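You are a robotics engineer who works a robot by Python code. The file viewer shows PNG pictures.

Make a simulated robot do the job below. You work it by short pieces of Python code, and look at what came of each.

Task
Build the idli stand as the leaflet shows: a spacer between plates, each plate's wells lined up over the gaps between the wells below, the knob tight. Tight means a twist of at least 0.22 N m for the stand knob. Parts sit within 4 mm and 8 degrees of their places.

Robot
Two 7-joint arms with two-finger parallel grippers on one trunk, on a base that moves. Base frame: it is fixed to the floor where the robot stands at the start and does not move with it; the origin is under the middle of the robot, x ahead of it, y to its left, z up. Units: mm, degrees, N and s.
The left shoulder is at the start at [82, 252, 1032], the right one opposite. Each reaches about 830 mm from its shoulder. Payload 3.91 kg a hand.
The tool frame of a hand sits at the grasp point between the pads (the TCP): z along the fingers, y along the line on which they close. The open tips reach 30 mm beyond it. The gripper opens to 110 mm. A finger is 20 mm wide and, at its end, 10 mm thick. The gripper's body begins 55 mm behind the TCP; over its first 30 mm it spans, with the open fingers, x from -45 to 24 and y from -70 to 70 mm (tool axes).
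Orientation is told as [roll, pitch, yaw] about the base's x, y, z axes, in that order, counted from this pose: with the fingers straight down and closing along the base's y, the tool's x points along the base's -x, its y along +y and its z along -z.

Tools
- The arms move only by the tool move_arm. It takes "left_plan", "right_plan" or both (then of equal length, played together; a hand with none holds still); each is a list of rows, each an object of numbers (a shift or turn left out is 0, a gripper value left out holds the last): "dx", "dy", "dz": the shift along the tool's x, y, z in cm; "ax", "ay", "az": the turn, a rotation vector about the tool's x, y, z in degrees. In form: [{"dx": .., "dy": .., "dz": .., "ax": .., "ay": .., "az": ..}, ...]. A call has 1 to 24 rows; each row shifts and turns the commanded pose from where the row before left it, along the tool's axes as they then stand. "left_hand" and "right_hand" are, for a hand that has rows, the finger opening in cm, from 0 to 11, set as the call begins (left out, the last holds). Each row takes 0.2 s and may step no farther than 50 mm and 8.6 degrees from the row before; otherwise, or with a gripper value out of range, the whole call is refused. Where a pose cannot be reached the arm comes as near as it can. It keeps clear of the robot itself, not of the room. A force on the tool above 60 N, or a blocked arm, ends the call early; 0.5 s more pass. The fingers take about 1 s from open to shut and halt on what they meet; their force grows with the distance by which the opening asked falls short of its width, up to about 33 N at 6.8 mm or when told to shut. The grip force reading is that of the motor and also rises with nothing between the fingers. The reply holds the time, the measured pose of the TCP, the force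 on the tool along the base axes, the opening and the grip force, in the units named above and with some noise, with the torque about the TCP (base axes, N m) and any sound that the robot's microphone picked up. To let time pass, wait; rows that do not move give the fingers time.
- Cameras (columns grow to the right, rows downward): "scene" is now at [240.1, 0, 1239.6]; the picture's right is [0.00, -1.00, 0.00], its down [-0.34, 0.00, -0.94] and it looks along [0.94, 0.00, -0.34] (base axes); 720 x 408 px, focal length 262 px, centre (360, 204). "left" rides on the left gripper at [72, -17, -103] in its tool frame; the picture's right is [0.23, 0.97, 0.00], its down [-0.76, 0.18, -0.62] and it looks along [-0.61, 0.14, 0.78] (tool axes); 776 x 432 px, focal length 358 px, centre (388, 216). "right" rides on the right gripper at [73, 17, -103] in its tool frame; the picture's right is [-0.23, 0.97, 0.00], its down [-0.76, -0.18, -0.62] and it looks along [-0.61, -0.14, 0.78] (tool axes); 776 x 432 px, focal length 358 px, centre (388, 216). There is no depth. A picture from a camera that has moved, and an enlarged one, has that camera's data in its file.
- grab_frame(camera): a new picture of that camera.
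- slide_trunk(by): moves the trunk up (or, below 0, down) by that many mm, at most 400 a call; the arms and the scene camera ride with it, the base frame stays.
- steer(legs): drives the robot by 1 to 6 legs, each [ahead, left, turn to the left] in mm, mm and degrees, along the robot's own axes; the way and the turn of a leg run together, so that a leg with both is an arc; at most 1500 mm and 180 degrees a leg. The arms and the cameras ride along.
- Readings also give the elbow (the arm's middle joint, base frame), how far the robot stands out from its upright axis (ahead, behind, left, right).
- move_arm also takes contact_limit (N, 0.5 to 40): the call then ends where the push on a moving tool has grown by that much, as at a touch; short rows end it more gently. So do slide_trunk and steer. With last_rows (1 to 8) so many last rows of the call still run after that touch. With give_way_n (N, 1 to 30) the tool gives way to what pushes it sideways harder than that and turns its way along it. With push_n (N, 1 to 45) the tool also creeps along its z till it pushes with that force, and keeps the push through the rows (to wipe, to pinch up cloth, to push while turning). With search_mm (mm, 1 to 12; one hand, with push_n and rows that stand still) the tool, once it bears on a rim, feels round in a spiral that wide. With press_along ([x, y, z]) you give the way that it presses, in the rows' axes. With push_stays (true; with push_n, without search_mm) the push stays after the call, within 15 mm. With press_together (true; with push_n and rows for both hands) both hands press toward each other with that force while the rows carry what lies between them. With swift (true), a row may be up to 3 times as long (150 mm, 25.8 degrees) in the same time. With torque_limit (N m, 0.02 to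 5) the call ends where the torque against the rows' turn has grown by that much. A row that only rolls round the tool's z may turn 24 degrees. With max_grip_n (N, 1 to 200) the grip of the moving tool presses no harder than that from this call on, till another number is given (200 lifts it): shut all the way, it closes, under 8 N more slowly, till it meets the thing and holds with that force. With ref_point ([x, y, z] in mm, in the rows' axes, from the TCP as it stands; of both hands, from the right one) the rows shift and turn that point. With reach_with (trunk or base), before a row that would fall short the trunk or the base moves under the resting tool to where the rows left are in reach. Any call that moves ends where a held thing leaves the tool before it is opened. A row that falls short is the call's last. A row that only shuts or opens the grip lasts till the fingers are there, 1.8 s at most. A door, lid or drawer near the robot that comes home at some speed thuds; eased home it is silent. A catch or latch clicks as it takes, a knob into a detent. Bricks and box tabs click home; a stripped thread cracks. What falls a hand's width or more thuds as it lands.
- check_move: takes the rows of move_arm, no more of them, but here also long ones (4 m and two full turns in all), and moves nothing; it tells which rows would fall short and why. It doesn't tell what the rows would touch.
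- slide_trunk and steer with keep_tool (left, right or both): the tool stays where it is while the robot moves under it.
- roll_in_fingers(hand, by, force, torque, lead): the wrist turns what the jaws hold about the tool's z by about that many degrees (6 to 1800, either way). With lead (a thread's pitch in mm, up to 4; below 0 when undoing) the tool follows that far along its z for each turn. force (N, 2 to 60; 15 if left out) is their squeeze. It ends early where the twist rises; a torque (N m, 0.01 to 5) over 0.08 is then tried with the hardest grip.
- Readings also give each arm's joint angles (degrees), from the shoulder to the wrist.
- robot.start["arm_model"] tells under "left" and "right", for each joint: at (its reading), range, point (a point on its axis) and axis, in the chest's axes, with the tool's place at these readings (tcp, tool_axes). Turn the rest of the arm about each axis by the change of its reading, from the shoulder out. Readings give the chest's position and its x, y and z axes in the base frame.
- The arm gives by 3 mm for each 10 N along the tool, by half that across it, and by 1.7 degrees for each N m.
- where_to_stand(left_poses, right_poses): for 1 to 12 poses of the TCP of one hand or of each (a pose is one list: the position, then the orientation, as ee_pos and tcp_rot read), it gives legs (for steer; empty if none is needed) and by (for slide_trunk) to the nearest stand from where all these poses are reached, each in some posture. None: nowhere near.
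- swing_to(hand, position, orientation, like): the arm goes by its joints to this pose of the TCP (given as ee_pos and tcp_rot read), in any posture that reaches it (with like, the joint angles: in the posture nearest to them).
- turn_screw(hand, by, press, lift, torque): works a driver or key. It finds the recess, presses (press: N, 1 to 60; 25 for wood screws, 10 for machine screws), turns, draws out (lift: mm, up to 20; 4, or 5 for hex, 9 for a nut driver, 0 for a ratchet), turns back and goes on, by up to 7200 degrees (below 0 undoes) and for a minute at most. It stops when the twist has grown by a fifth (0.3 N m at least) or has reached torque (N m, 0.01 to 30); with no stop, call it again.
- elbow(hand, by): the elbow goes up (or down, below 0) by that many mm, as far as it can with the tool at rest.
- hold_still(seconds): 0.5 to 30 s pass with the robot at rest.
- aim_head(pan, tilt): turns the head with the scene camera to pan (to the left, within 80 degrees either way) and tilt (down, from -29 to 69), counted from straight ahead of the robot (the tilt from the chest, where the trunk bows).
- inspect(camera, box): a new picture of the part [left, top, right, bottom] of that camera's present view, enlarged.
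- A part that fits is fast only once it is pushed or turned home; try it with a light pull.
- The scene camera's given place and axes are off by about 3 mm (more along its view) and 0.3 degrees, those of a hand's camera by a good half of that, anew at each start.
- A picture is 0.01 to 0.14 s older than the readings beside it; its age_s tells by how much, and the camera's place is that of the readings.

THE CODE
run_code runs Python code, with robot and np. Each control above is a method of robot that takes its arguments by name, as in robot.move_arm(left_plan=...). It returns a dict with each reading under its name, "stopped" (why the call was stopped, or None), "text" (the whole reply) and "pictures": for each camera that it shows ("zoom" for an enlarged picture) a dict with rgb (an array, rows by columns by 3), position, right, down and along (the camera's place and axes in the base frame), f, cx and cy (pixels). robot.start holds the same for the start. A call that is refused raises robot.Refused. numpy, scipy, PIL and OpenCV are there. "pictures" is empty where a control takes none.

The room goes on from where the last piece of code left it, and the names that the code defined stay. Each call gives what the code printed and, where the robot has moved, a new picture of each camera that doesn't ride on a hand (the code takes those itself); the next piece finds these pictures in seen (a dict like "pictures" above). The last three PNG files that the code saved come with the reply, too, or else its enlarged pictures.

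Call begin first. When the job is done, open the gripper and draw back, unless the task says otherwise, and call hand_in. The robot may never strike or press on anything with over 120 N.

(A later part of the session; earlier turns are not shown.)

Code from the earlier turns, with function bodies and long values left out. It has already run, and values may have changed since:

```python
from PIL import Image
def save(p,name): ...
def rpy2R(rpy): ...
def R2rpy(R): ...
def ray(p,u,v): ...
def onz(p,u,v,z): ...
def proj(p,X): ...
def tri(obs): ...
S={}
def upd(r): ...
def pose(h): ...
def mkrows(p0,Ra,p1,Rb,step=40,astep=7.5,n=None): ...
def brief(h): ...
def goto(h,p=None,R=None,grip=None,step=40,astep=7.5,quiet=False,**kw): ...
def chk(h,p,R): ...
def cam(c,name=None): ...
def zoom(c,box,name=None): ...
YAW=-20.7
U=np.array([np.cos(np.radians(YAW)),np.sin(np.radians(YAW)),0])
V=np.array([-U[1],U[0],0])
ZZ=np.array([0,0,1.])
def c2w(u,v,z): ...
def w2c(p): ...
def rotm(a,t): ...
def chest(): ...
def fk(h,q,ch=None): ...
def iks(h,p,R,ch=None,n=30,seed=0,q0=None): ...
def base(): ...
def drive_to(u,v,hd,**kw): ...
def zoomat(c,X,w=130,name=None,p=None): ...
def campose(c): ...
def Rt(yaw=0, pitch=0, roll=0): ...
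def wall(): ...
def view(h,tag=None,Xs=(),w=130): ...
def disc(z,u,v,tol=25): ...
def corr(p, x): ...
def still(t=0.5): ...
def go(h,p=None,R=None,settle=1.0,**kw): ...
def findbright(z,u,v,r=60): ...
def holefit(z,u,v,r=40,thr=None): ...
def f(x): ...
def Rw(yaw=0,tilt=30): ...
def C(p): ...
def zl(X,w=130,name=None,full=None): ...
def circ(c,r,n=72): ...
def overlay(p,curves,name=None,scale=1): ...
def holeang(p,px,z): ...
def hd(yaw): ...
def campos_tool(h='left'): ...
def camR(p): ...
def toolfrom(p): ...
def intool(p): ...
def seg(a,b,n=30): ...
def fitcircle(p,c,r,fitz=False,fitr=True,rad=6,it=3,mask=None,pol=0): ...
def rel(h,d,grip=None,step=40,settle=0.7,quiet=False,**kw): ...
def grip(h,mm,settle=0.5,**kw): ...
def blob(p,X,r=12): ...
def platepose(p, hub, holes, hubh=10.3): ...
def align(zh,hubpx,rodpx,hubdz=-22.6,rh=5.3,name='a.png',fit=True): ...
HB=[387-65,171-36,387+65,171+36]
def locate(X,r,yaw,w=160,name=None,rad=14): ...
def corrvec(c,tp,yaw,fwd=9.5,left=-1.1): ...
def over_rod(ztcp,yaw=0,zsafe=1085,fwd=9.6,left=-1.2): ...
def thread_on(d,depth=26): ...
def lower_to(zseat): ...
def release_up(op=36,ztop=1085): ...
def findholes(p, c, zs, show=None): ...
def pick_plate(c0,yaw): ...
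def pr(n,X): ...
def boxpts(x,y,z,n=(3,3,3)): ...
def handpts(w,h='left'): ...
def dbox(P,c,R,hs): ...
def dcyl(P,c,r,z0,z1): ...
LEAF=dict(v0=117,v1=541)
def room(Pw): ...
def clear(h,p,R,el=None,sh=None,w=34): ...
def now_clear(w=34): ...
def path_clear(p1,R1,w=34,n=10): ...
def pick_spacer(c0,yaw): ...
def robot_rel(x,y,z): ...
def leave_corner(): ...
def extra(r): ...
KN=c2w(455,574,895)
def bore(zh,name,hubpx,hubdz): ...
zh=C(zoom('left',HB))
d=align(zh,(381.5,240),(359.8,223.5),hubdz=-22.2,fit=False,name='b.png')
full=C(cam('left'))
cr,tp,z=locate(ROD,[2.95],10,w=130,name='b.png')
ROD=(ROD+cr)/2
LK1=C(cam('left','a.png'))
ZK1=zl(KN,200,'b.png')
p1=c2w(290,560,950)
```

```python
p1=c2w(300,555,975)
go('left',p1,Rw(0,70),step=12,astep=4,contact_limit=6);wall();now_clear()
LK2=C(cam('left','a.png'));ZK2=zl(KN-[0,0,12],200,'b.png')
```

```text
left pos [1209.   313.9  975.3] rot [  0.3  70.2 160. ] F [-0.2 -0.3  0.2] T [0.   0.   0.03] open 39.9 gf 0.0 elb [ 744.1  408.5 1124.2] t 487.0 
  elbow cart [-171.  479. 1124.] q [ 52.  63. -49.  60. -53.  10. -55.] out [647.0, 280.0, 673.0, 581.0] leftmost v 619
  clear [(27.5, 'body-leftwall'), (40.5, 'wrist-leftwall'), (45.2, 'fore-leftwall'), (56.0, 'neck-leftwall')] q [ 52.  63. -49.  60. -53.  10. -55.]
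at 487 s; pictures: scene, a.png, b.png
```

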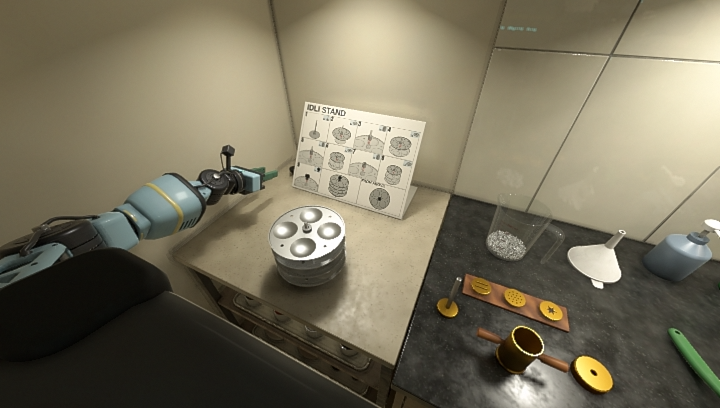

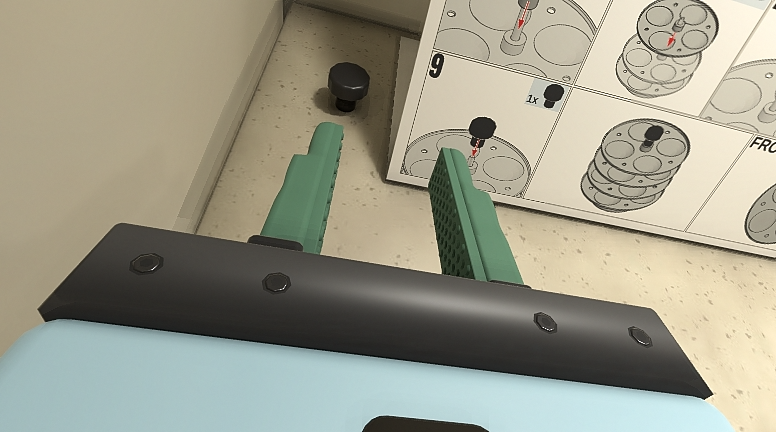

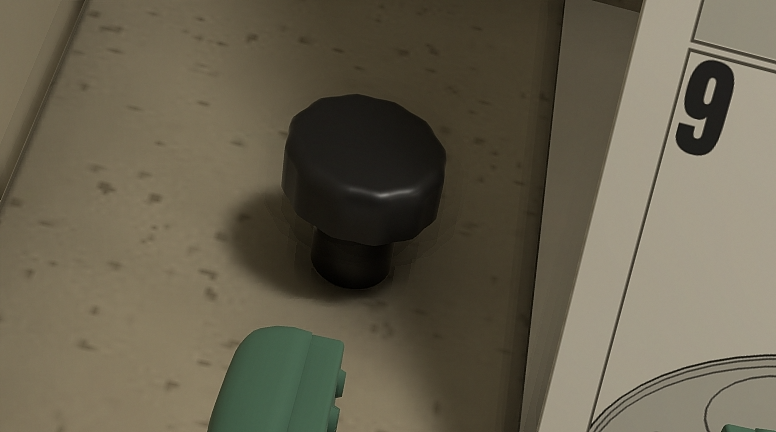

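```python
X,e=tri([(ZK1,364,180),(ZK2,365,146)]);pr('knob top',X);print(e);KN=X
print('head dia',np.linalg.norm(onz(ZK2,285,146,X[2])-onz(ZK2,446,160,X[2])),'neck',np.linalg.norm(onz(ZK2,311,255,861)-onz(ZK2,392,262,861)));pr('neck foot',onz(ZK2,351.5,260,860.5))
cur=[circ(X,17,48),circ(X-[0,0,15],17,48),circ([X[0],X[1],860.5],9,36)]
a=overlay(ZK2,cur);b=overlay(ZK1,cur);Image.fromarray(np.hstack([a[:,200:560],b[:,200:560]])).resize((1440,864)).save('a.png')
pr('leaf BL',onz(LK2,386,180,862));pr('foot back',onz(LK2,401,37,861));pr('cart BL',onz(LK2,293,2,860.5));pr('left edge',onz(LK2,196,228,860.5))
# leaflet's left edge: intersect with board plane
def onleaf(p,u,v):
    d=ray(p,u,v);o=np.array(p['position']);n=-0.866*U+0.5*ZZ;return o+d*((c2w(392,0,862)-o)@n)/(d@n)
pr('edge',onleaf(LK2,431,1));pr('edge',onleaf(LK1,433,1));pr('edge',onleaf(LK1,389,156))
# wall/top junction shading
print(proj(LK2,[c2w(300,655,860.5),c2w(300,670,860.5),c2w(500,655,860.5),c2w(500,670,860.5)]))
zoom('left',[150,0,350,230],'b.png')
```

```text
knob top [1376.4  278.8  889.8] cart [466.1 581.  889.8]
[array([-1.8, -0.4]), array([1.9, 0.3])]
head dia 32.78997559535275 neck 17.854896404163135
neck foot [1375.4  278.5  860.5] cart [465.3 580.4 860.5]
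leaf BL [1293.5  265.4  862. ] cart [393.3 539.2 862. ]
foot back [1471.2  197.8  861. ] cart [583.4 538.8 861. ]
cart BL [1521.9  300.6  860.5] cart [594.5 652.9 860.5]
left edge [1272.9  396.3  860.5] cart [327.7 654.3 860.5]
edge [1348.9  245.   966.5] cart [452.4 539.7 966.5]
edge [1356.5  241.5  980.9] cart [460.6 539.2 980.9]
edge [1292.7  263.7  864. ] cart [393.2 537.4 864. ]
[[177.36 269.1 ]
 [149.56 264.83]
 [266.82  58.18]
 [249.16  53.86]]
at 487 s; pictures: a.png, b.png
```

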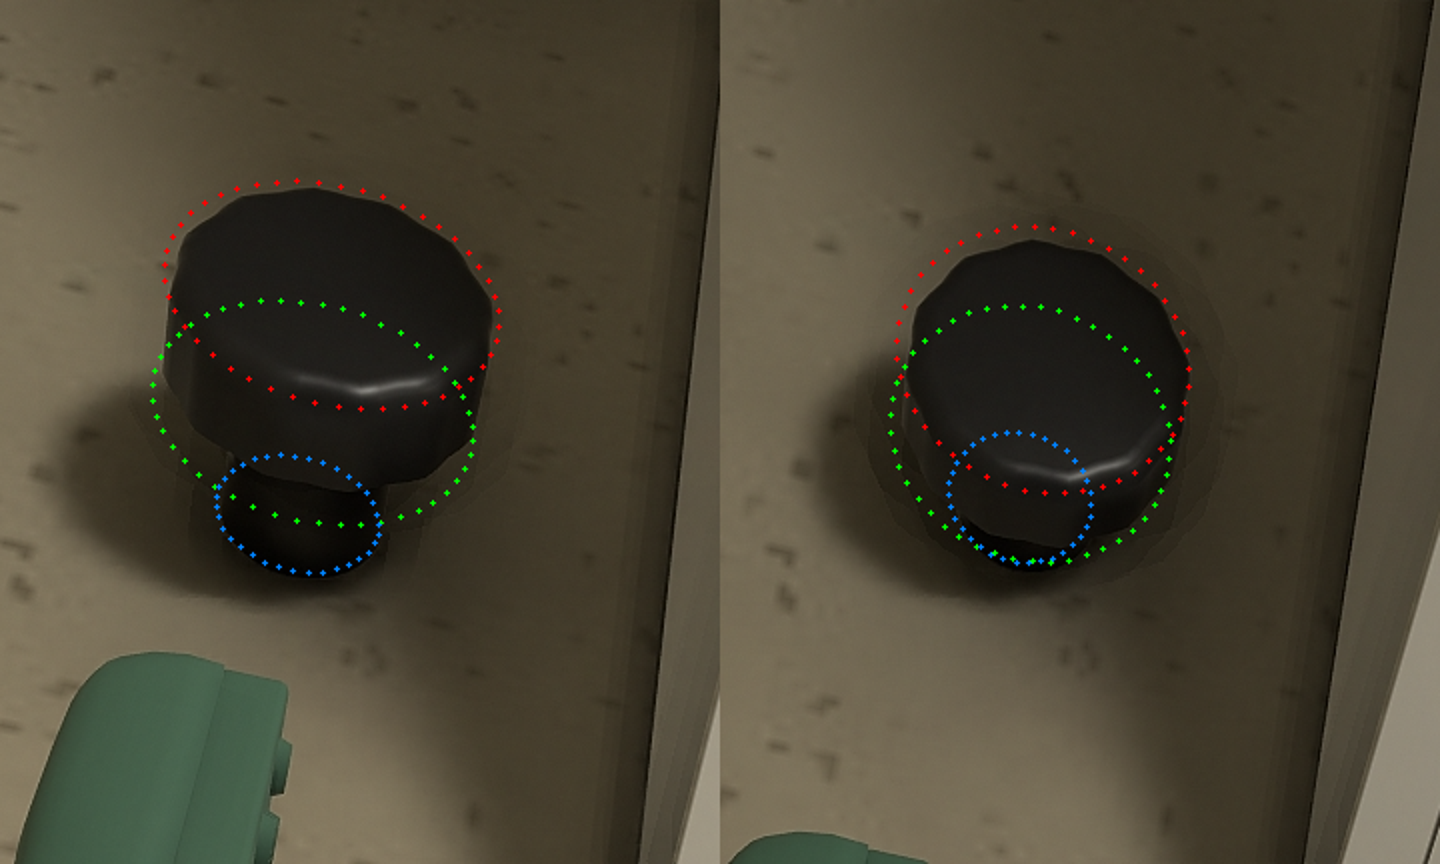

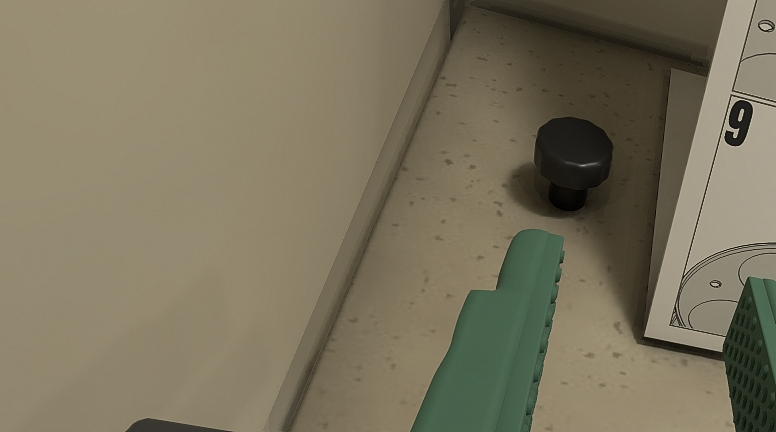

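```python
KN=c2w(465.7,580.7,889.8);LEAF['v1']=540
go('left',c2w(290,520,1120),Rw(5,50),step=25,settle=0);now_clear()
go('left',c2w(200,380,1150),Rw(15,45),step=30,settle=0);now_clear()
r=drive_to(-316,30,YAW-40,contact_limit=15)
r=upd(robot.aim_head(pan=75,tilt=30));extra(r)
brief('left');print('shoulder',w2c(fk('left',S['left_joint angles'])[2][1]))
tk=KN-16.4*hd(0);tk[2]=895
for p_,R_ in((tk,Rw(0,55)),(c2w(330,570,980),Rw(0,55))):
    print([(round(m),q.round().tolist(),w2c(e).round().tolist()) for m,q,e in iks('left',p_,R_,n=6,q0=np.array(S['left_joint angles']))])
```

```text
left pos [1189.8  284.8 1120.4] rot [  0.4  50.  164.2] F [-0.6  0.   0.3] T [ 0.01  0.02 -0.01] open 39.9 gf 0.0 elb [ 762.7  426.6 1254.9] t 488.9 
  clear [(63.4, 'body-leftwall'), (69.6, 'elb-leftwall'), (83.0, 'fore-leftwall'), (84.4, 'wrist-leftwall')] q [ 110.   72. -101.   76.  -98.   38.   15.]
left pos [1057.   182.6 1148.9] rot [ -0.2  45.1 174.2] F [ 1.5 -0.2  0.2] T [ 0.   -0.02 -0.02] open 39.9 gf 0.1 elb [ 742.   443.3 1264.6] t 490.5 
  clear [(61.3, 'elb-leftwall'), (81.3, 'fore-leftwall'), (111.2, 'body-rod'), (123.2, 'fing-stack')] q [ 119.   76. -102.  114. -123.   67.   61.]
[[0, 0, -40.300000000000004], [-53.370186780031744, 64.81407637515967, 0]]
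None [456.1  38.7 -61.9] [-309.92   31.16    0.  ] [553.0, 280.0, 636.0, 581.0]
left pos [1078.6 -215.2 1148.8] rot [ -0.2  45.1 133.1] F [-0.1  0.8 -0.1] T [ 0.02 -0.02  0.01] open 39.9 gf 0.0 elb [1011.3  191.  1262.6] t 500.7 
shoulder [-130.85  203.34 1239.56]
[(43, [3.0, 88.0, -61.0, 45.0, 72.0, 25.0, -120.0], [93.0, 448.0, 1197.0]), (34, [-32.0, 84.0, -15.0, 45.0, 58.0, 21.0, -115.0], [80.0, 458.0, 1189.0]), (23, [60.0, 87.0, -124.0, 45.0, -100.0, -27.0, 59.0], [101.0, 441.0, 1200.0]), (9, [34.0, 45.0, 94.0, 45.0, -155.0, 59.0, -67.0], [94.0, 348.0, 1039.0]), (2, [-35.0, 77.0, 7.0, 45.0, -162.0, -16.0, 86.0], [56.0, 471.0, 1168.0])]
[(28, [7.0, 30.0, 89.0, 89.0, -136.0, 76.0, -40.0], [-24.0, 367.0, 968.0]), (22, [83.0, 125.0, -116.0, 89.0, -101.0, -6.0, 24.0], [-63.0, 528.0, 1282.0]), (20, [92.0, 127.0, -117.0, 89.0, -14.0, 1.0, -68.0], [-81.0, 533.0, 1259.0]), (3, [-63.0, 45.0, 65.0, 89.0, -96.0, 20.0, -5.0], [-120.0, 531.0, 1174.0]), (3, [37.0, 33.0, 102.0, 89.0, -161.0, 91.0, -64.0], [82.0, 290.0, 997.0])]
at 501 s; pictures: scene
```

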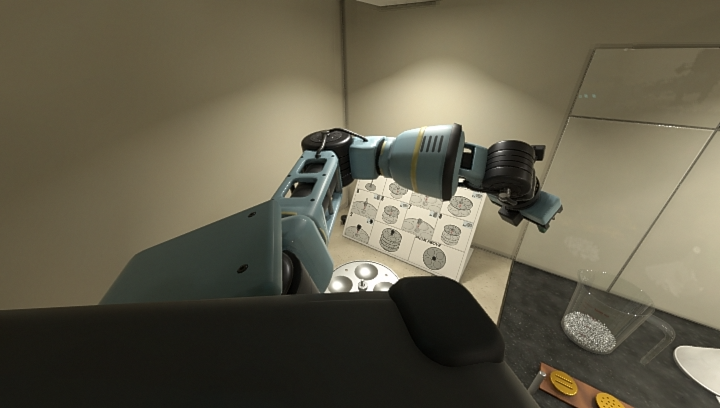

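```python
for p_,R_ in ((c2w(330,300,1140),Rw(0,45)),(c2w(340,480,1100),Rw(0,50)),(c2w(350,560,1020),Rw(0,55))):
    m=path_clear(p_,R_,w=40);r=chk('left',p_,R_)
    if m<15 or 'every row' not in r['text']: break
    r=go('left',p_,R_,step=20,settle=0.5);print('  elbow',w2c(S['left_elbow']).round());now_clear(40)
    if r['stopped'] or S['left_elbow'][2]<1130: break
L_=C(cam('left','a.png'))
```

```text
path min 124.4 body-rod
every row is in reach
left pos [1150.9   63.8 1138.6] rot [ -0.4  44.9 158.9] F [ 0.  -0.3  0.1] T [ 0.01 -0.01 -0.03] open 39.9 gf 0.1 elb [ 906.5  384.1 1195.8] t 504.6 
  elbow [ -11.  513. 1196.]
  clear [(58.5, 'elb-leftwall'), (78.5, 'fore-leftwall'), (124.2, 'body-rod'), (131.6, 'body-stack')] q [ 121.  116.  -94.  126. -124.   75.   51.]
  path min 102.0 body-leftwall
every row is in reach
left pos [1222.8  230.3 1101.1] rot [  0.4  50.3 159.6] F [-0.3  0.2  0.8] T [ 0.    0.01 -0.01] open 39.9 gf 0.1 elb [ 823.8  432.7 1168.5] t 507.5 
  elbow [-105.  530. 1168.]
  clear [(42.3, 'elb-leftwall'), (62.3, 'fore-leftwall'), (100.3, 'body-leftwall'), (112.0, 'wrist-leftwall')] q [ 122.  134.  -96.  108. -114.   53.   18.]
  path min 22.0 body-leftwall
every row is in reach
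left pos [1260.   300.4 1020.2] rot [  0.   54.6 159.2] F [-0.4 -0.1  0.4] T [-0.02  0.   -0.02] open 39.9 gf 0.0 elb [ 813.7  427.8 1135.3] t 509.6 
  elbow [-113.  522. 1135.]
  clear [(21.7, 'body-leftwall'), (33.6, 'wrist-leftwall'), (35.1, 'fore-leftwall'), (49.6, 'neck-leftwall')] q [ 128.  136. -108.   90. -105.   36.   -4.]
at 510 s; pictures: scene, a.png
```

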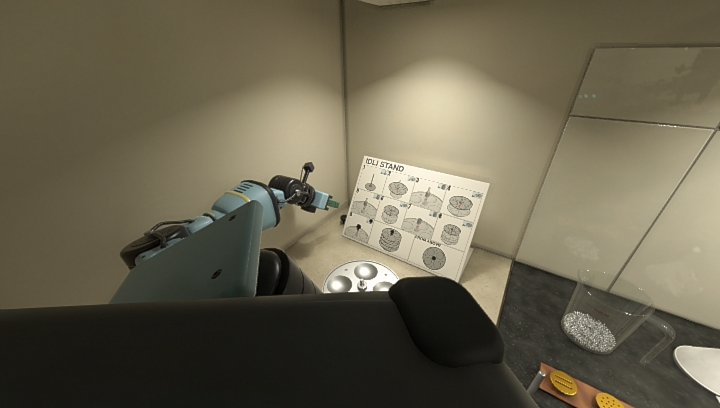

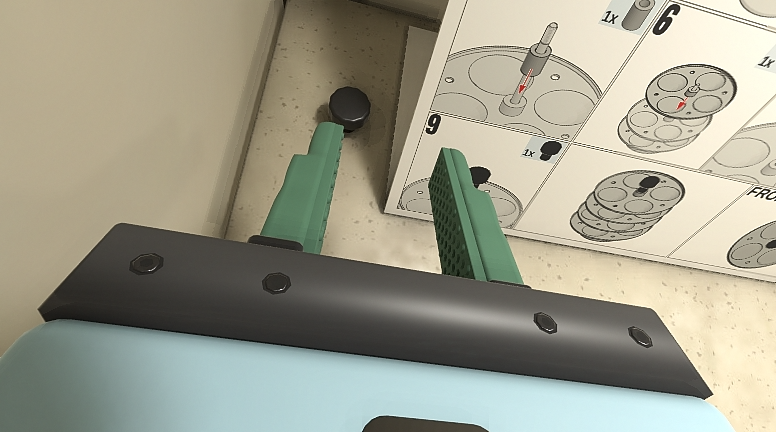

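```python
def handpts(w,h='left'):
    s=-1 if h=='left' else 1
    fing=np.vstack([boxpts((-10,10),(sg*w/2,sg*(w/2+11)),(10,30),(2,2,5)) for sg in(1,-1)]+[boxpts((-10,10),(sg*w/2,sg*(w/2+17)),(-55,10),(2,2,14)) for sg in(1,-1)])
    body=np.vstack([boxpts((-26,26),(-58,58),(-115,-55),(6,21,6)),boxpts((-55,-24),(-30,30),(-125,-55),(3,7,5)),boxpts((50,105),(s*17-25,s*17+25),(-140,-90),(4,4,4))])
    return fing,body
Rk=Rw(0,55);tk=KN-16.4*hd(0)+1.1*V;tk[2]=895
print(clear('left',tk,Rk,w=42))
p_=tk-72*Rk[:,2];path_clear(p_,Rk,42)
r=go('left',p_,Rk,step=6,grip=42,contact_limit=4);print('  elbow',w2c(S['left_elbow']).round());now_clear(42)
L_=C(cam('left','a.png'));zk=zl(KN,250)
overlay(zk,[circ(KN,16,48)],'b.png');chk('left',tk,Rk)
```

```text
[(np.float64(3.8), 'fing-leaf'), (np.float64(12.2), 'body-leftwall'), (np.float64(12.2), 'wrist-leftwall'), (np.float64(16.1), 'body-leaf')]
  path min 10.8 fing-leaf
left pos [1306.7  305.9  938. ] rot [ -0.3  54.9 159.2] F [0.1 0.7 0.6] T [-0.02  0.   -0.04] open 41.7 gf 0.1 elb [ 859.5  388.7 1102.3] t 514.9 
  elbow [ -56.  501. 1102.]
  clear [(10.8, 'fing-leaf'), (12.4, 'body-leftwall'), (12.9, 'wrist-leftwall'), (18.2, 'fore-leftwall')] q [ 142.  130. -123.   69.  -95.   28.  -21.]
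every row is in reach
at 515 s; pictures: scene, a.png, b.png
```

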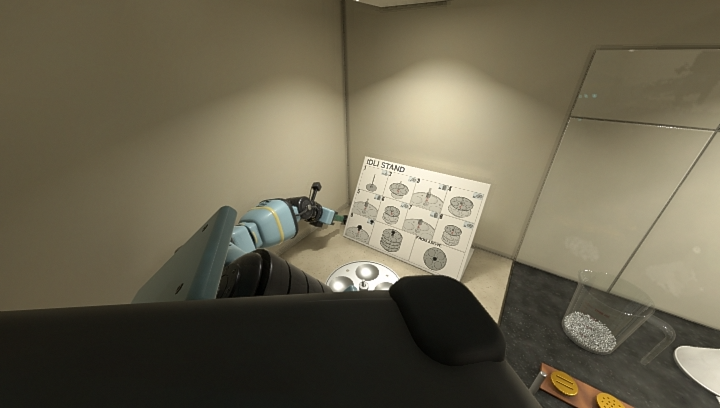

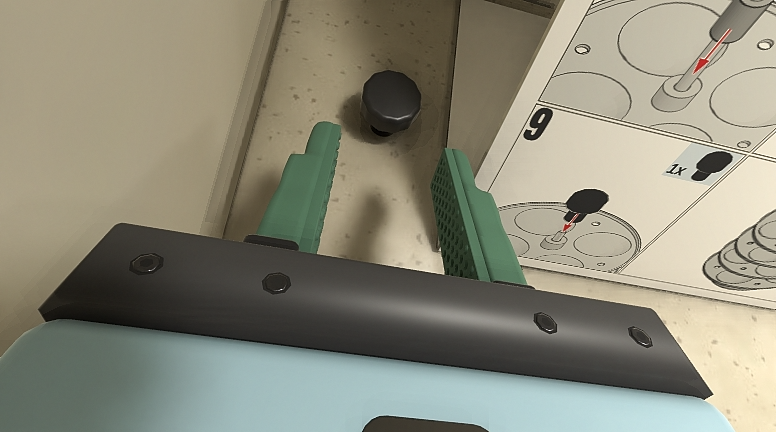

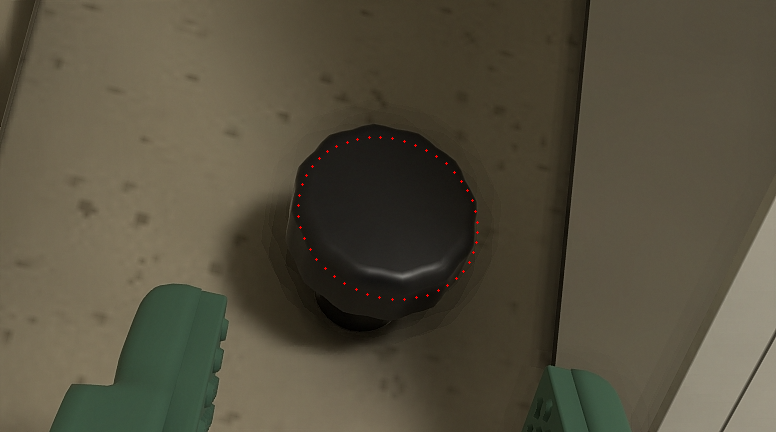

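```python
def knob_off(z,px,name=None):
    tp,tR=toolfrom(z);c=onz(z,*px,889.3)
    if name: overlay(z,[circ(c,16,48)],name)
    d=c-tp;print('knob fwd',round(d@hd(0),2),'left',round(d@hd(90),2),'dz',round(d[2],1));return c,tp
c,tp=knob_off(zk,(386,205))
want=lambda back: np.array([*(c-16.4*hd(0)+1.8*V)[:2],895])-back*Rk[:,2]
r=rel('left',want(32)-tp,step=3,grip=39,contact_limit=3,settle=1.0);now_clear(39)
L_=C(cam('left','a.png'));zk=zl(c,250);overlay(zk,[circ(c,16,48)],'b.png')
```

```text
knob fwd 76.37 left -1.83 dz -48.0
left pos [1339.7  294.1  911.2] rot [ -0.3  54.9 159.2] F [ 0.1  0.2 -0.8] T [-0.03  0.    0.01] open 38.5 gf 0.1 elb [ 892.8  353.2 1095.3] t 519.0 
  clear [(5.9, 'fing-leaf'), (11.8, 'body-leftwall'), (12.3, 'wrist-leftwall'), (19.6, 'fore-leftwall')] q [ 154.  125. -132.   56.  -89.   27.  -32.]
at 519 s; pictures: scene, a.png, b.png
```

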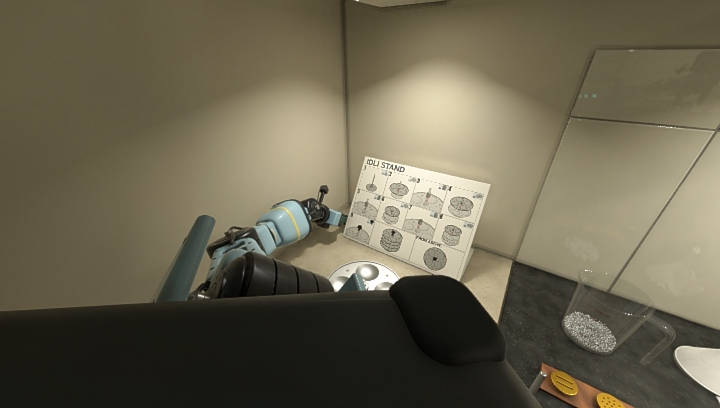

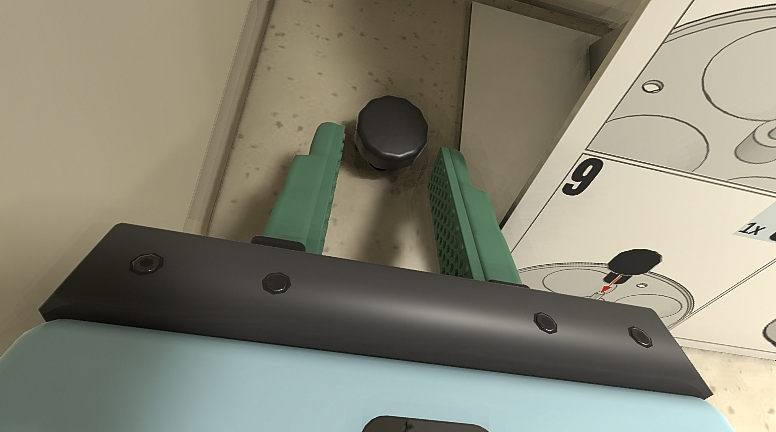

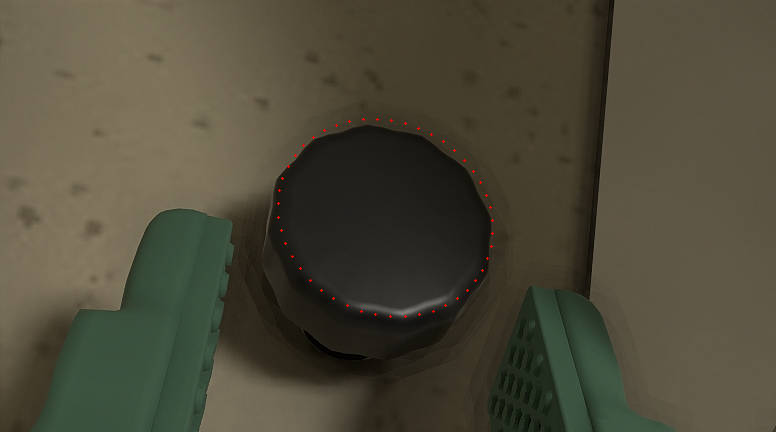

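```python
c,tp=knob_off(zk,(383,222))
dv=want(0)-tp;print(dv);r=chk('left',pose('left')[0]+dv,pose('left')[1])
assert 'every row' in r['text']
r=rel('left',dv,step=2.5,contact_limit=3,settle=1.0);now_clear(39)
L_=C(cam('left','a.png'));zk=zl(c,250);overlay(zk,[circ(c,16,48)],'b.png')
```

```text
knob fwd 43.01 left -1.48 dz -23.2
[ 25.    -9.11 -17.45]
every row is in reach
left pos [1363.7  283.2  895.2] rot [ -0.3  54.8 159.3] F [-0.5 -1.2 -0.1] T [-0.01 -0.02 -0.02] open 38.5 gf 0.1 elb [ 923.   313.8 1085.1] t 523.1 
  clear [(4.0, 'fing-leaf'), (12.9, 'body-leaf'), (13.6, 'body-leftwall'), (14.3, 'wrist-leftwall')] q [ 169.  122. -139.   43.  -85.   29.  -44.]
at 523 s; pictures: scene, a.png, b.png
```

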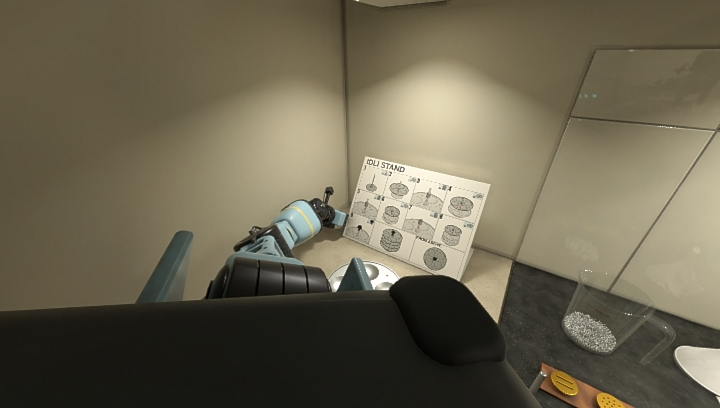

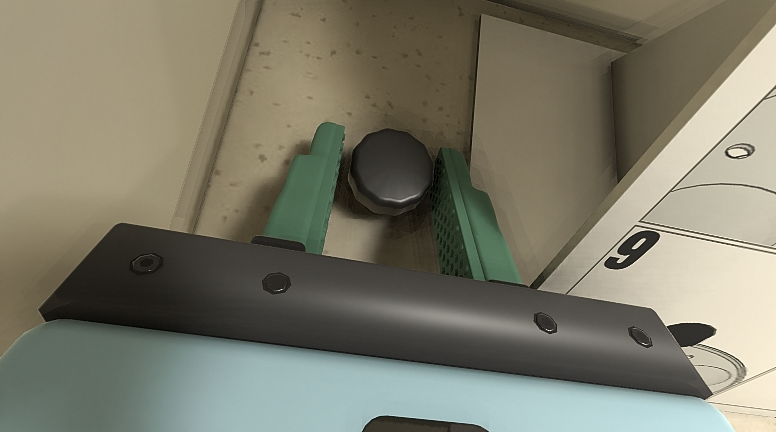

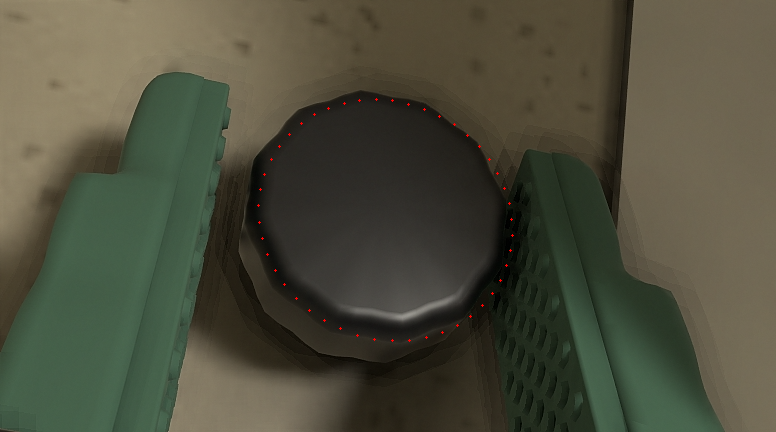

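```python
c,tp=knob_off(zk,(380,212));KZ=(tp[2]+pose('left')[0][2])/2
grip('left',0)
r=rel('left',[0,0,5]-3*U,step=2,contact_limit=5,settle=0.5)
r=rel('left',-70*Rk[:,2],step=5,contact_limit=5,settle=1.0);now_clear(32)
L_=C(cam('left','a.png'))
```

```text
knob fwd 15.34 left -1.53 dz -6.0
left pos [1363.7  283.2  895.2] rot [ -0.3  54.8 159.3] F [0.3 0.  0.2] T [ 0.01 -0.03  0.  ] open 32.0 gf 33.3 elb [ 923.   313.8 1085.1] t 524.1 
left pos [1361.   285.5  900.9] rot [ -0.3  54.9 159.3] F [-0.9 -0.3 -0.2] T [0.01 0.02 0.02] open 32.0 gf 32.9 elb [ 914.9  323.1 1089.5] t 525.6 
left pos [1306.3  304.8  940. ] rot [ -0.3  54.9 159.3] F [-0.5  0.  -1. ] T [-0.01 -0.04  0.04] open 32.0 gf 32.8 elb [ 860.1  389.8 1107.1] t 529.8 
  clear [(13.7, 'body-leftwall'), (14.4, 'wrist-leftwall'), (14.8, 'fing-leaf'), (19.4, 'fore-leftwall')] q [ 142.  130. -123.   70.  -96.   28.  -20.]
at 530 s; pictures: scene, a.png
```

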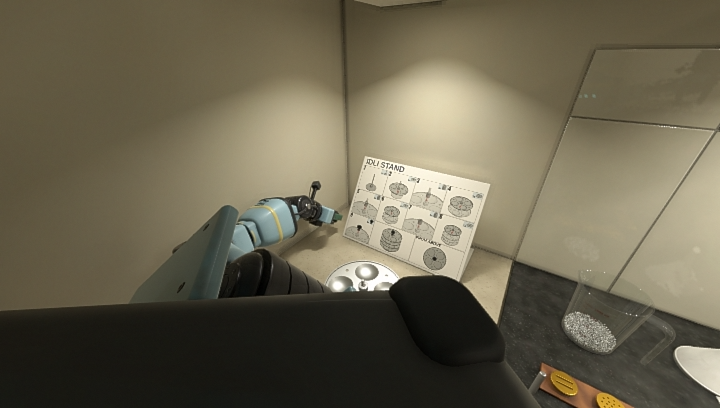

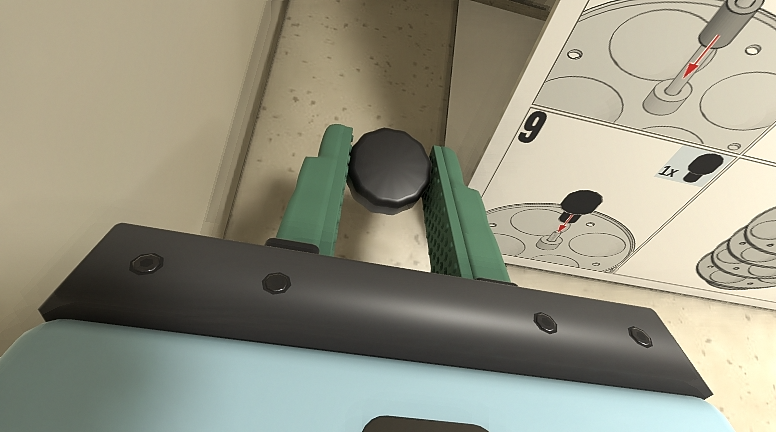

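```python
for p_,R_ in ((c2w(350,560,1020),Rw(0,55)),(c2w(340,480,1100),Rw(0,55)),(c2w(330,300,1140),Rw(0,55)),(c2w(330,20,1150),Rw(-25,55))):
    m=path_clear(p_,R_,w=32);r=chk('left',p_,R_)
    assert m>8 and 'every row' in r['text']
    r=go('left',p_,R_,step=20,settle=0);print('  elbow',w2c(S['left_elbow']).round());now_clear(32)
    assert not r['stopped']
def drive2(u,v,hdg,**kw):
    b=base();t=c2w(u,v,0)[:2]-b[:2];a=np.radians(b[2])
    legs=[[float(t[0]*np.cos(a)+t[1]*np.sin(a)),float(-t[0]*np.sin(a)+t[1]*np.cos(a)),0],[0,0,float(hdg-b[2])]]
    r=upd(robot.steer(legs=legs,**kw));extra(r);print(r['stopped'],base(),w2c([*base()[:2],0]),S['stands out']);return r
drive2(-345,-55,YAW)
upd(robot.aim_head(pan=25,tilt=40));wall();brief('left');now_clear(32)
```

```text
path min 13.7 body-leftwall
every row is in reach
left pos [1261.6  301.7 1019.8] rot [  0.2  55.1 159.4] F [0.7 0.6 0.1] T [ 0.01 -0.01 -0.02] open 32.0 gf 33.1 elb [ 816.6  432.9 1136.1] t 531.2 
  elbow [-112.  527. 1136.]
  clear [(31.7, 'wrist-leftwall'), (31.8, 'body-leftwall'), (32.9, 'fore-leftwall'), (44.7, 'elb-leftwall')] q [ 127.  136. -108.   90. -104.   34.   -4.]
  path min 31.7 wrist-leftwall
every row is in reach
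left pos [1220.9  225.7 1100.7] rot [  0.1  55.1 159.2] F [ 0.3 -0.1  0.5] T [ 0.01 -0.04  0.06] open 32.0 gf 32.6 elb [ 811.7  435.7 1155. ] t 532.7 
  elbow [-118.  528. 1155.]
  clear [(43.8, 'elb-leftwall'), (63.8, 'fore-leftwall'), (117.0, 'wrist-leftwall'), (117.2, 'body-leftwall')] q [ 124.  136.  -99.  109. -119.   48.   19.]
  path min 117.0 wrist-leftwall
every row is in reach
left pos [1151.6   64.6 1140.6] rot [  0.   55.  159.7] F [0.1 0.1 0.8] T [ 0.   -0.03  0.  ] open 32.0 gf 33.1 elb [ 887.6  393.4 1170.8] t 535.2 
  elbow [ -32.  515. 1171.]
  clear [(56.5, 'elb-leftwall'), (76.5, 'fore-leftwall'), (130.5, 'body-stack'), (136.8, 'body-rod')] q [ 128.  121. -103.  130. -137.   70.   54.]
  path min 130.5 body-stack
every row is in reach
left pos [1048.1 -194.  1148.3] rot [ -0.1  55.  134. ] F [ 0.7  0.1 -0.2] T [-0.01 -0.01  0.  ] open 32.0 gf 32.5 elb [1004.4  219.5 1261. ] t 538.8 
  elbow [ 139.  394. 1261.]
  clear [(160.1, 'fore-rod'), (166.4, 'elb-rod'), (168.5, 'body-plunger'), (171.7, 'fing-jug')] q [ 123.   80. -109.  127. -138.   67.   74.]
None [387.1 -29.6 -20.8] [-350.33  -57.12    0.  ] [523.0, 280.0, 645.0, 581.0]
  elbow cart [-247.  516. 1260.] q [ 123.   80. -109.  127. -138.   67.   74.] out [523.0, 280.0, 645.0, 581.0] leftmost v 588
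left pos [ 990.6  185.2 1149.3] rot [ -0.1  54.9 174.9] F [0.  0.3 0.4] T [-0.01  0.   -0.04] open 32.0 gf 33.0 elb [ 686.3  469.9 1260.4] t 543.8 
  clear [(56.1, 'elb-leftwall'), (76.1, 'fore-leftwall'), (101.7, 'fing-rod'), (114.7, 'body-rod')] q [ 123.   80. -109.  127. -138.   67.   74.]
at 544 s; pictures: scene
```

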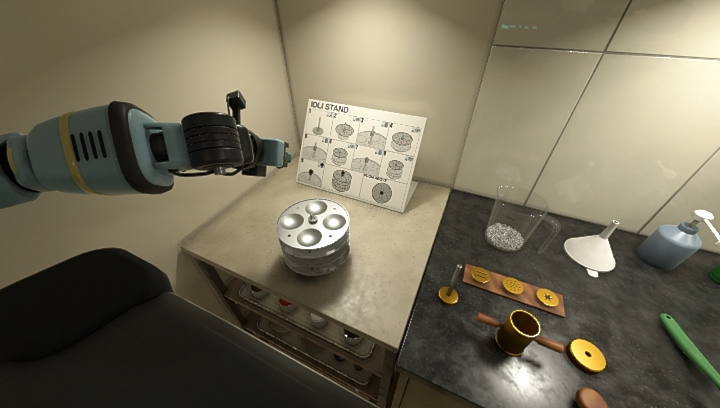

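```python
KP=c2w(175,470,889.3);Rk=Rw(0,55);tk=KP-15.3*U;tk[2]=KZ
for p_ in (np.r_[tk[:2],1120],tk+[0,0,100],tk+[0,0,12]):
    m=path_clear(p_,Rk,w=32);assert m>8
    r=go('left',p_,Rk,step=15,settle=0.5);print('  elbow',w2c(S['left_elbow']).round());now_clear(32)
    assert not r['stopped'] and S['left_elbow'][2]>1100
r=rel('left',[0,0,-18],step=1,contact_limit=2.5,settle=1.0)
L_=C(cam('left','a.png'));zoomat('scene',KP,120,'b.png')
```

```text
path min 101.7 fing-rod
left pos [1050.4  282.4 1121.4] rot [  0.   55.  159.1] F [ 0.  -0.4 -0.5] T [0.03 0.   0.02] open 32.0 gf 33.0 elb [ 639.2  499.3 1238.4] t 547.0 
  elbow [-301.  527. 1238.]
  clear [(45.3, 'elb-leftwall'), (65.3, 'fore-leftwall'), (124.0, 'fing-stack'), (124.3, 'wrist-leftwall')] q [ 119.   90. -108.  106. -113.   37.   28.]
  path min 47.8 body-stack
left pos [1052.5  282.   992.8] rot [  0.   54.8 159.7] F [ 0.2  0.4 -0.2] T [0.   0.01 0.03] open 32.0 gf 32.8 elb [ 665.4  486.7 1226.8] t 549.7 
  elbow [-272.  524. 1227.]
  clear [(46.1, 'body-stack'), (47.8, 'elb-leftwall'), (67.2, 'fing-stack'), (67.8, 'fore-leftwall')] q [ 102.   85. -114.  101. -144.   19.   58.]
  path min 33.3 body-table
left pos [1048.5  285.   906.9] rot [ -0.3  55.1 159.1] F [-0.1 -0.1  0.2] T [0.02 0.02 0.02] open 32.0 gf 32.3 elb [ 671.8  472.3 1170.6] t 551.9 
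  elbow [-261.  513. 1171.]
  clear [(32.7, 'body-table'), (43.8, 'body-stack'), (59.0, 'elb-leftwall'), (68.6, 'fing-stack')] q [  48.   78.  -67.   93. -165.   15.   71.]
  >> stopped in row 16 (left hand): the force on the tool changed by as much as was asked; the commanded pose now lies on the row's line, as far along as the tool got
  at stop: pos [1050.4, 282.5, 896.0] F [0.1, 0.6, 0.8]
left pos [1050.3  282.5  896. ] rot [ -0.3  55.3 159.1] F [0.1 0.6 0.9] T [0.03 0.01 0.04] open 32.0 gf 32.9 elb [ 659.5  468.5 1136.2] t 556.6 STOP:stopped in row 16 (left hand): the force on the tool changed by as much as was asked; the commanded pose now lies on the row's line, as far along as the tool got
at 557 s; pictures: scene, a.png, b.png
```

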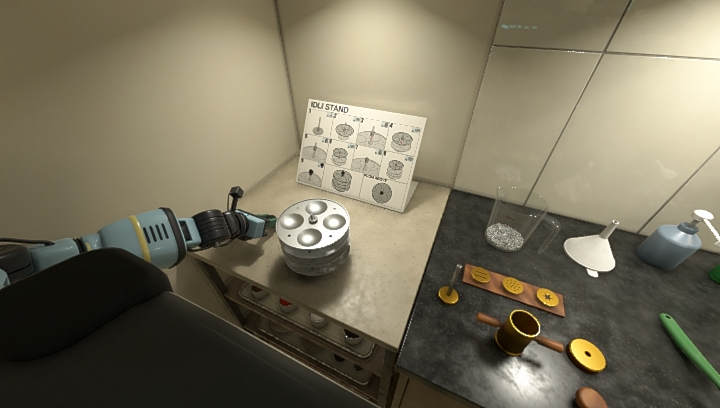

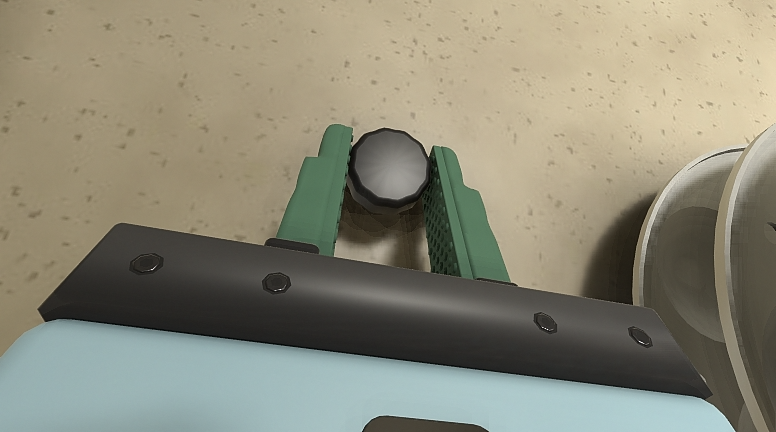

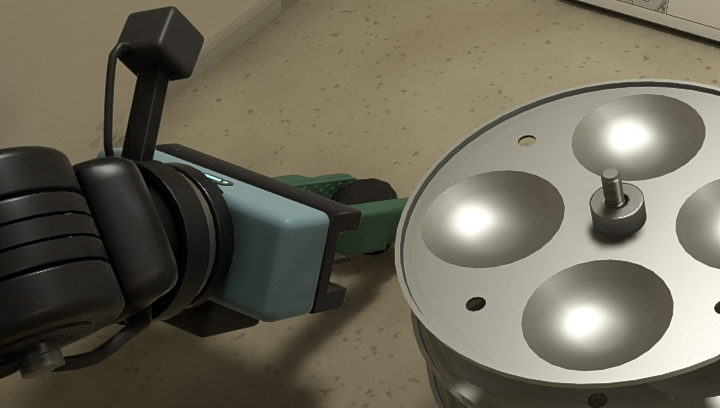

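```python
print(S['left_joint angles'])
grip('left',52)
p0,R_=pose('left');print(chk('left',p0+[0,0,60],R_)['stopped'])
r=rel('left',[0,0,60],step=8,contact_limit=5,settle=0.5);now_clear(52)
p_=np.r_[KP[:2],975];path_clear(p_,Rw(0,0),52);r=chk('left',p_,Rw(0,0))
if 'every row' in r['text']:
    go('left',p_,Rw(0,0),step=10,astep=5);print('  elbow',w2c(S['left_elbow']).round());now_clear(52)
L_=C(cam('left','a.png'));zk=zl(KP,200);overlay(zk,[circ(KP,16,48)],'b.png')
```

```text
[27.5, 72.8, -40.9, 90.9, -150.8, 16.3, 48.7]
left pos [1050.3  282.5  896. ] rot [ -0.3  55.3 159.1] F [-0.1 -0.3  0.2] T [-0.01  0.    0.  ] open 52.3 gf 0.0 elb [ 659.5  468.5 1136.2] t 557.8 
every row is in reach
None
left pos [1049.8  283.5  956.1] rot [ -0.2  55.2 159.1] F [-0.4  0.2 -0.5] T [ 0.   -0.02  0.  ] open 52.3 gf 0.1 elb [ 657.1  483.4 1173.6] t 561.1 
  clear [(43.4, 'body-stack'), (53.8, 'elb-leftwall'), (57.8, 'fing-stack'), (73.6, 'neck-stack')] q [  30.   80.  -40.   98. -143.   20.   47.]
  path min 43.1 body-stack
every row is in reach
left pos [1064.6  279.1  974.1] rot [  0.1   0.1 159.3] F [0.2 0.  0.3] T [ 0.01  0.02 -0.01] open 52.3 gf 0.0 elb [ 769.8  370.4 1154. ] t 565.7 
  elbow [-134.  452. 1154.]
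  clear [(53.3, 'body-stack'), (61.7, 'fing-stack'), (96.5, 'neck-stack'), (119.7, 'elb-leftwall')] q [  73.   55.  -52.   62. -111.   94.    2.]
at 566 s; pictures: scene, a.png, b.png
```

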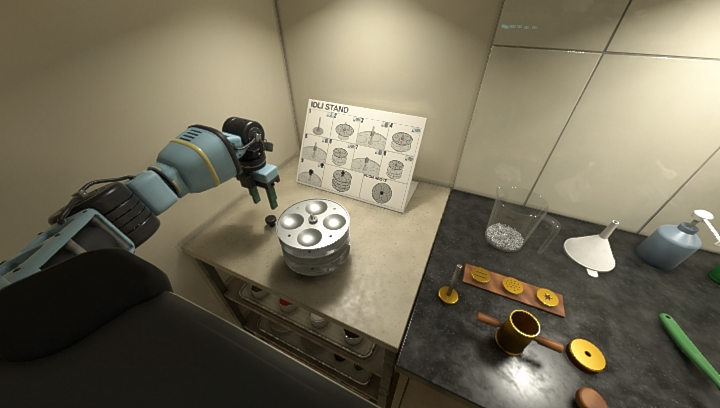

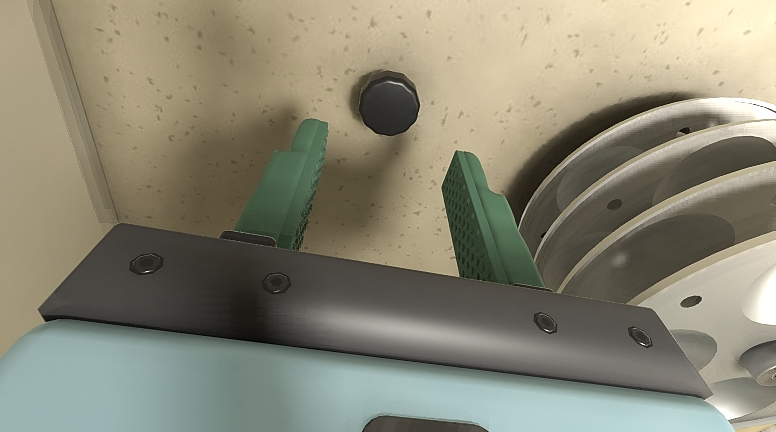

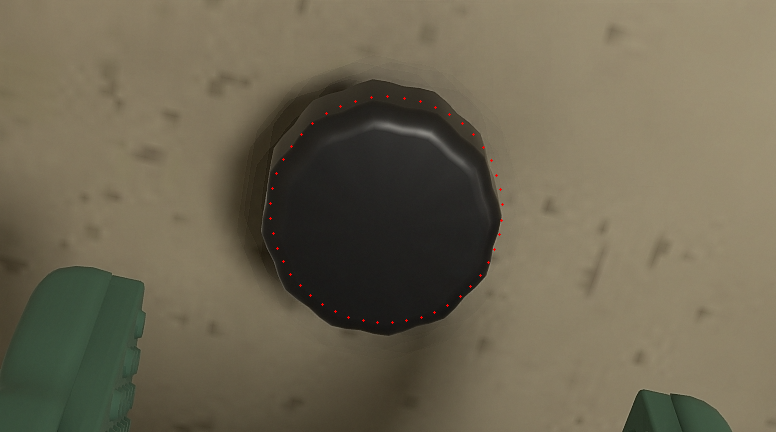

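```python
def knob_fit(z,c0,name=None):
    # far edge and sides of the head's top (the side away from the camera is a true silhouette)
    cam_dir=np.arctan2(*(np.array(z['position'])-c0)[[1,0]])
    m=lambda t:np.abs((t-cam_dir+np.pi)%(2*np.pi)-np.pi)>np.radians(85)
    c,r,e=fitcircle(z,c0,16.2,rad=12,it=4,mask=m,pol=1)
    if name is not None: overlay(z,[circ(c,r,48)],name)
    tp,tR=toolfrom(z);print('knob in tool',(tR.T@(c-tp)).round(2),'r',round(r,2),round(e,2));return c,tp,tR
c,tp,tR=knob_fit(zk,onz(zk,381,219,888.5))
dv=c-tp+1.1*V;dv[2]=905-pose('left')[0][2]
rel('left',dv,step=6,contact_limit=4,settle=1.0);now_clear(52)
z1=zl(c,200);c1,tp1,tR1=knob_fit(z1,c,'a.png')
def roll(deg,h='left',stepdeg=15,settle=1.0,dz=0,**kw):
    n=max(1,int(np.ceil(abs(deg)/stepdeg)))
    r=upd(robot.move_arm(**{h+'_plan':[dict(az=deg/n,dz=dz/n/10) for _ in range(n)]},**kw));extra(r);st=r['stopped']
    if st:print('  at stop F',r[h+'_ft_force'],'T',r[h+'_wrist_torque'])
    if settle:still(settle)
    S['stopped']=st;brief(h);print('  q',S[h+'_joint angles']);return r
print(S['left_joint angles'])
roll(-90,stepdeg=10,contact_limit=4)
z2=zl(c,200);c2,tp2,tR2=knob_fit(z2,c1,'b.png')
```

```text
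knob in tool [-0.4   1.67 85.12] r 16.37 0.18
left pos [1064.4  277.3  905.4] rot [  0.1   0.  159.3] F [-0.2 -0.5 -0.6] T [-0.02  0.04 -0.01] open 52.3 gf 0.1 elb [ 768.   355.2 1130. ] t 570.5 
  clear [(42.9, 'body-stack'), (60.0, 'fing-stack'), (64.4, 'neck-stack'), (78.9, 'fore-stack')] q [  68.   51.  -53.   56. -112.   86.   -1.]
knob in tool [-2.43  0.32 17.8 ] r 16.32 0.16
[67.9, 51.4, -53.0, 56.5, -111.9, 85.8, -0.8]
left pos [1064.2  277.2  905.4] rot [   0.1   -0.3 -111. ] F [-0.3  0.   0. ] T [0.01 0.02 0.02] open 52.3 gf 0.1 elb [ 768.5  350.4 1118.9] t 573.7 
  q [65.0, 49.9, -46.1, 56.5, -116.2, 88.1, 87.9]
knob in tool [ 0.04 -0.84 17.65] r 16.43 0.17
at 574 s; pictures: scene, a.png, b.png
```

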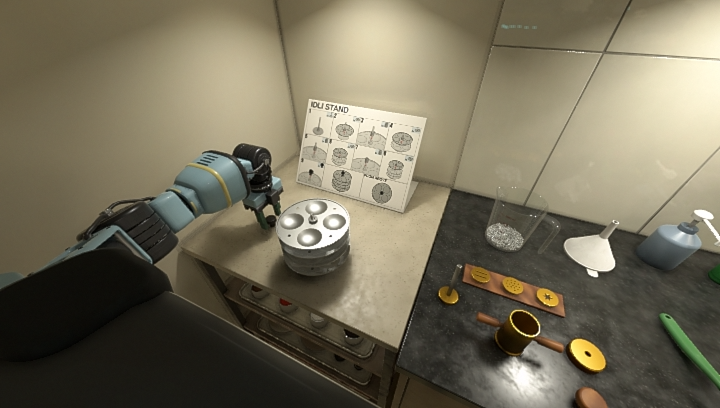

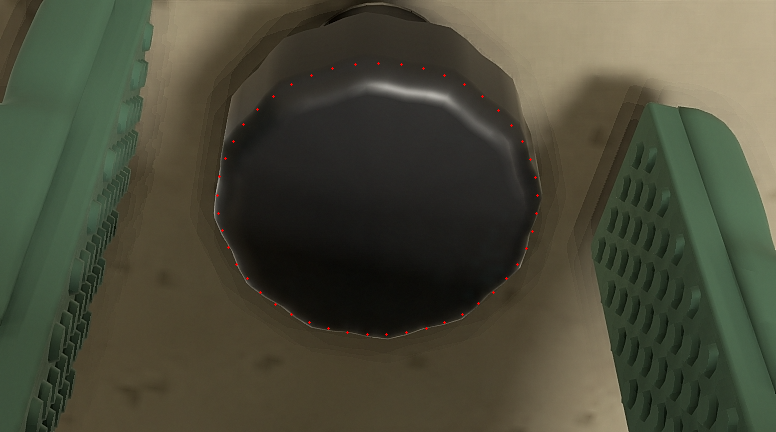

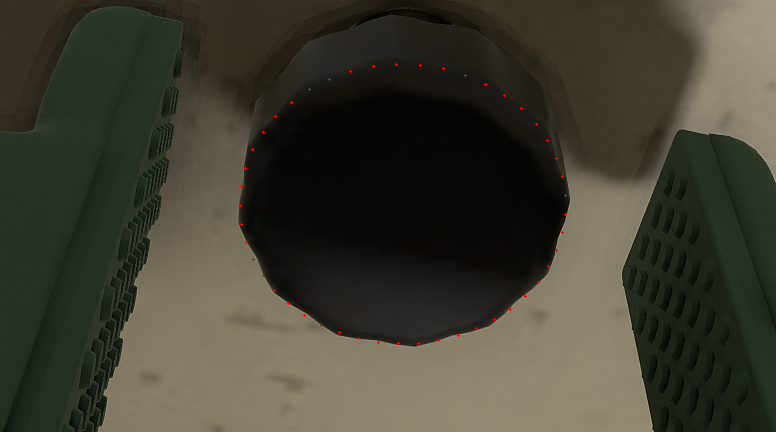

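```python
AX=np.array([-0.6,1.05])
rel('left',tR2@np.r_[np.array([0.04,-0.84])-AX,0]+[0,0,-1.0],step=2,settle=1.0)
z2=zl(c,200);c2,tp2,tR2=knob_fit(z2,c2,'a.png')
grip('left',0)
z3=zl(c,200);c3,tp3,tR3=knob_fit(z3,c2,'b.png');print(S['left_ee_pos'],tp3)
```

```text
left pos [1064.6  278.6  905.6] rot [   0.1   -0.3 -111. ] F [ 0.7 -0.5  1.1] T [0.01 0.02 0.03] open 52.3 gf 0.1 elb [ 765.1  357.  1118.4] t 575.3 
knob in tool [-1.18  0.89 17.48] r 16.57 0.17
left pos [1062.8  278.5  904.8] rot [   0.1   -0.3 -111. ] F [-0.3  0.2  0.1] T [-0.03 -0.03  0.03] open 32.4 gf 33.4 elb [ 764.2  356.  1119.2] t 576.8 
knob in tool [-0.37  0.77 16.41] r 16.22 0.16
[1062.8, 278.5, 904.8] [1063.24  280.29  904.9 ]
at 577 s; pictures: scene, a.png, b.png
```

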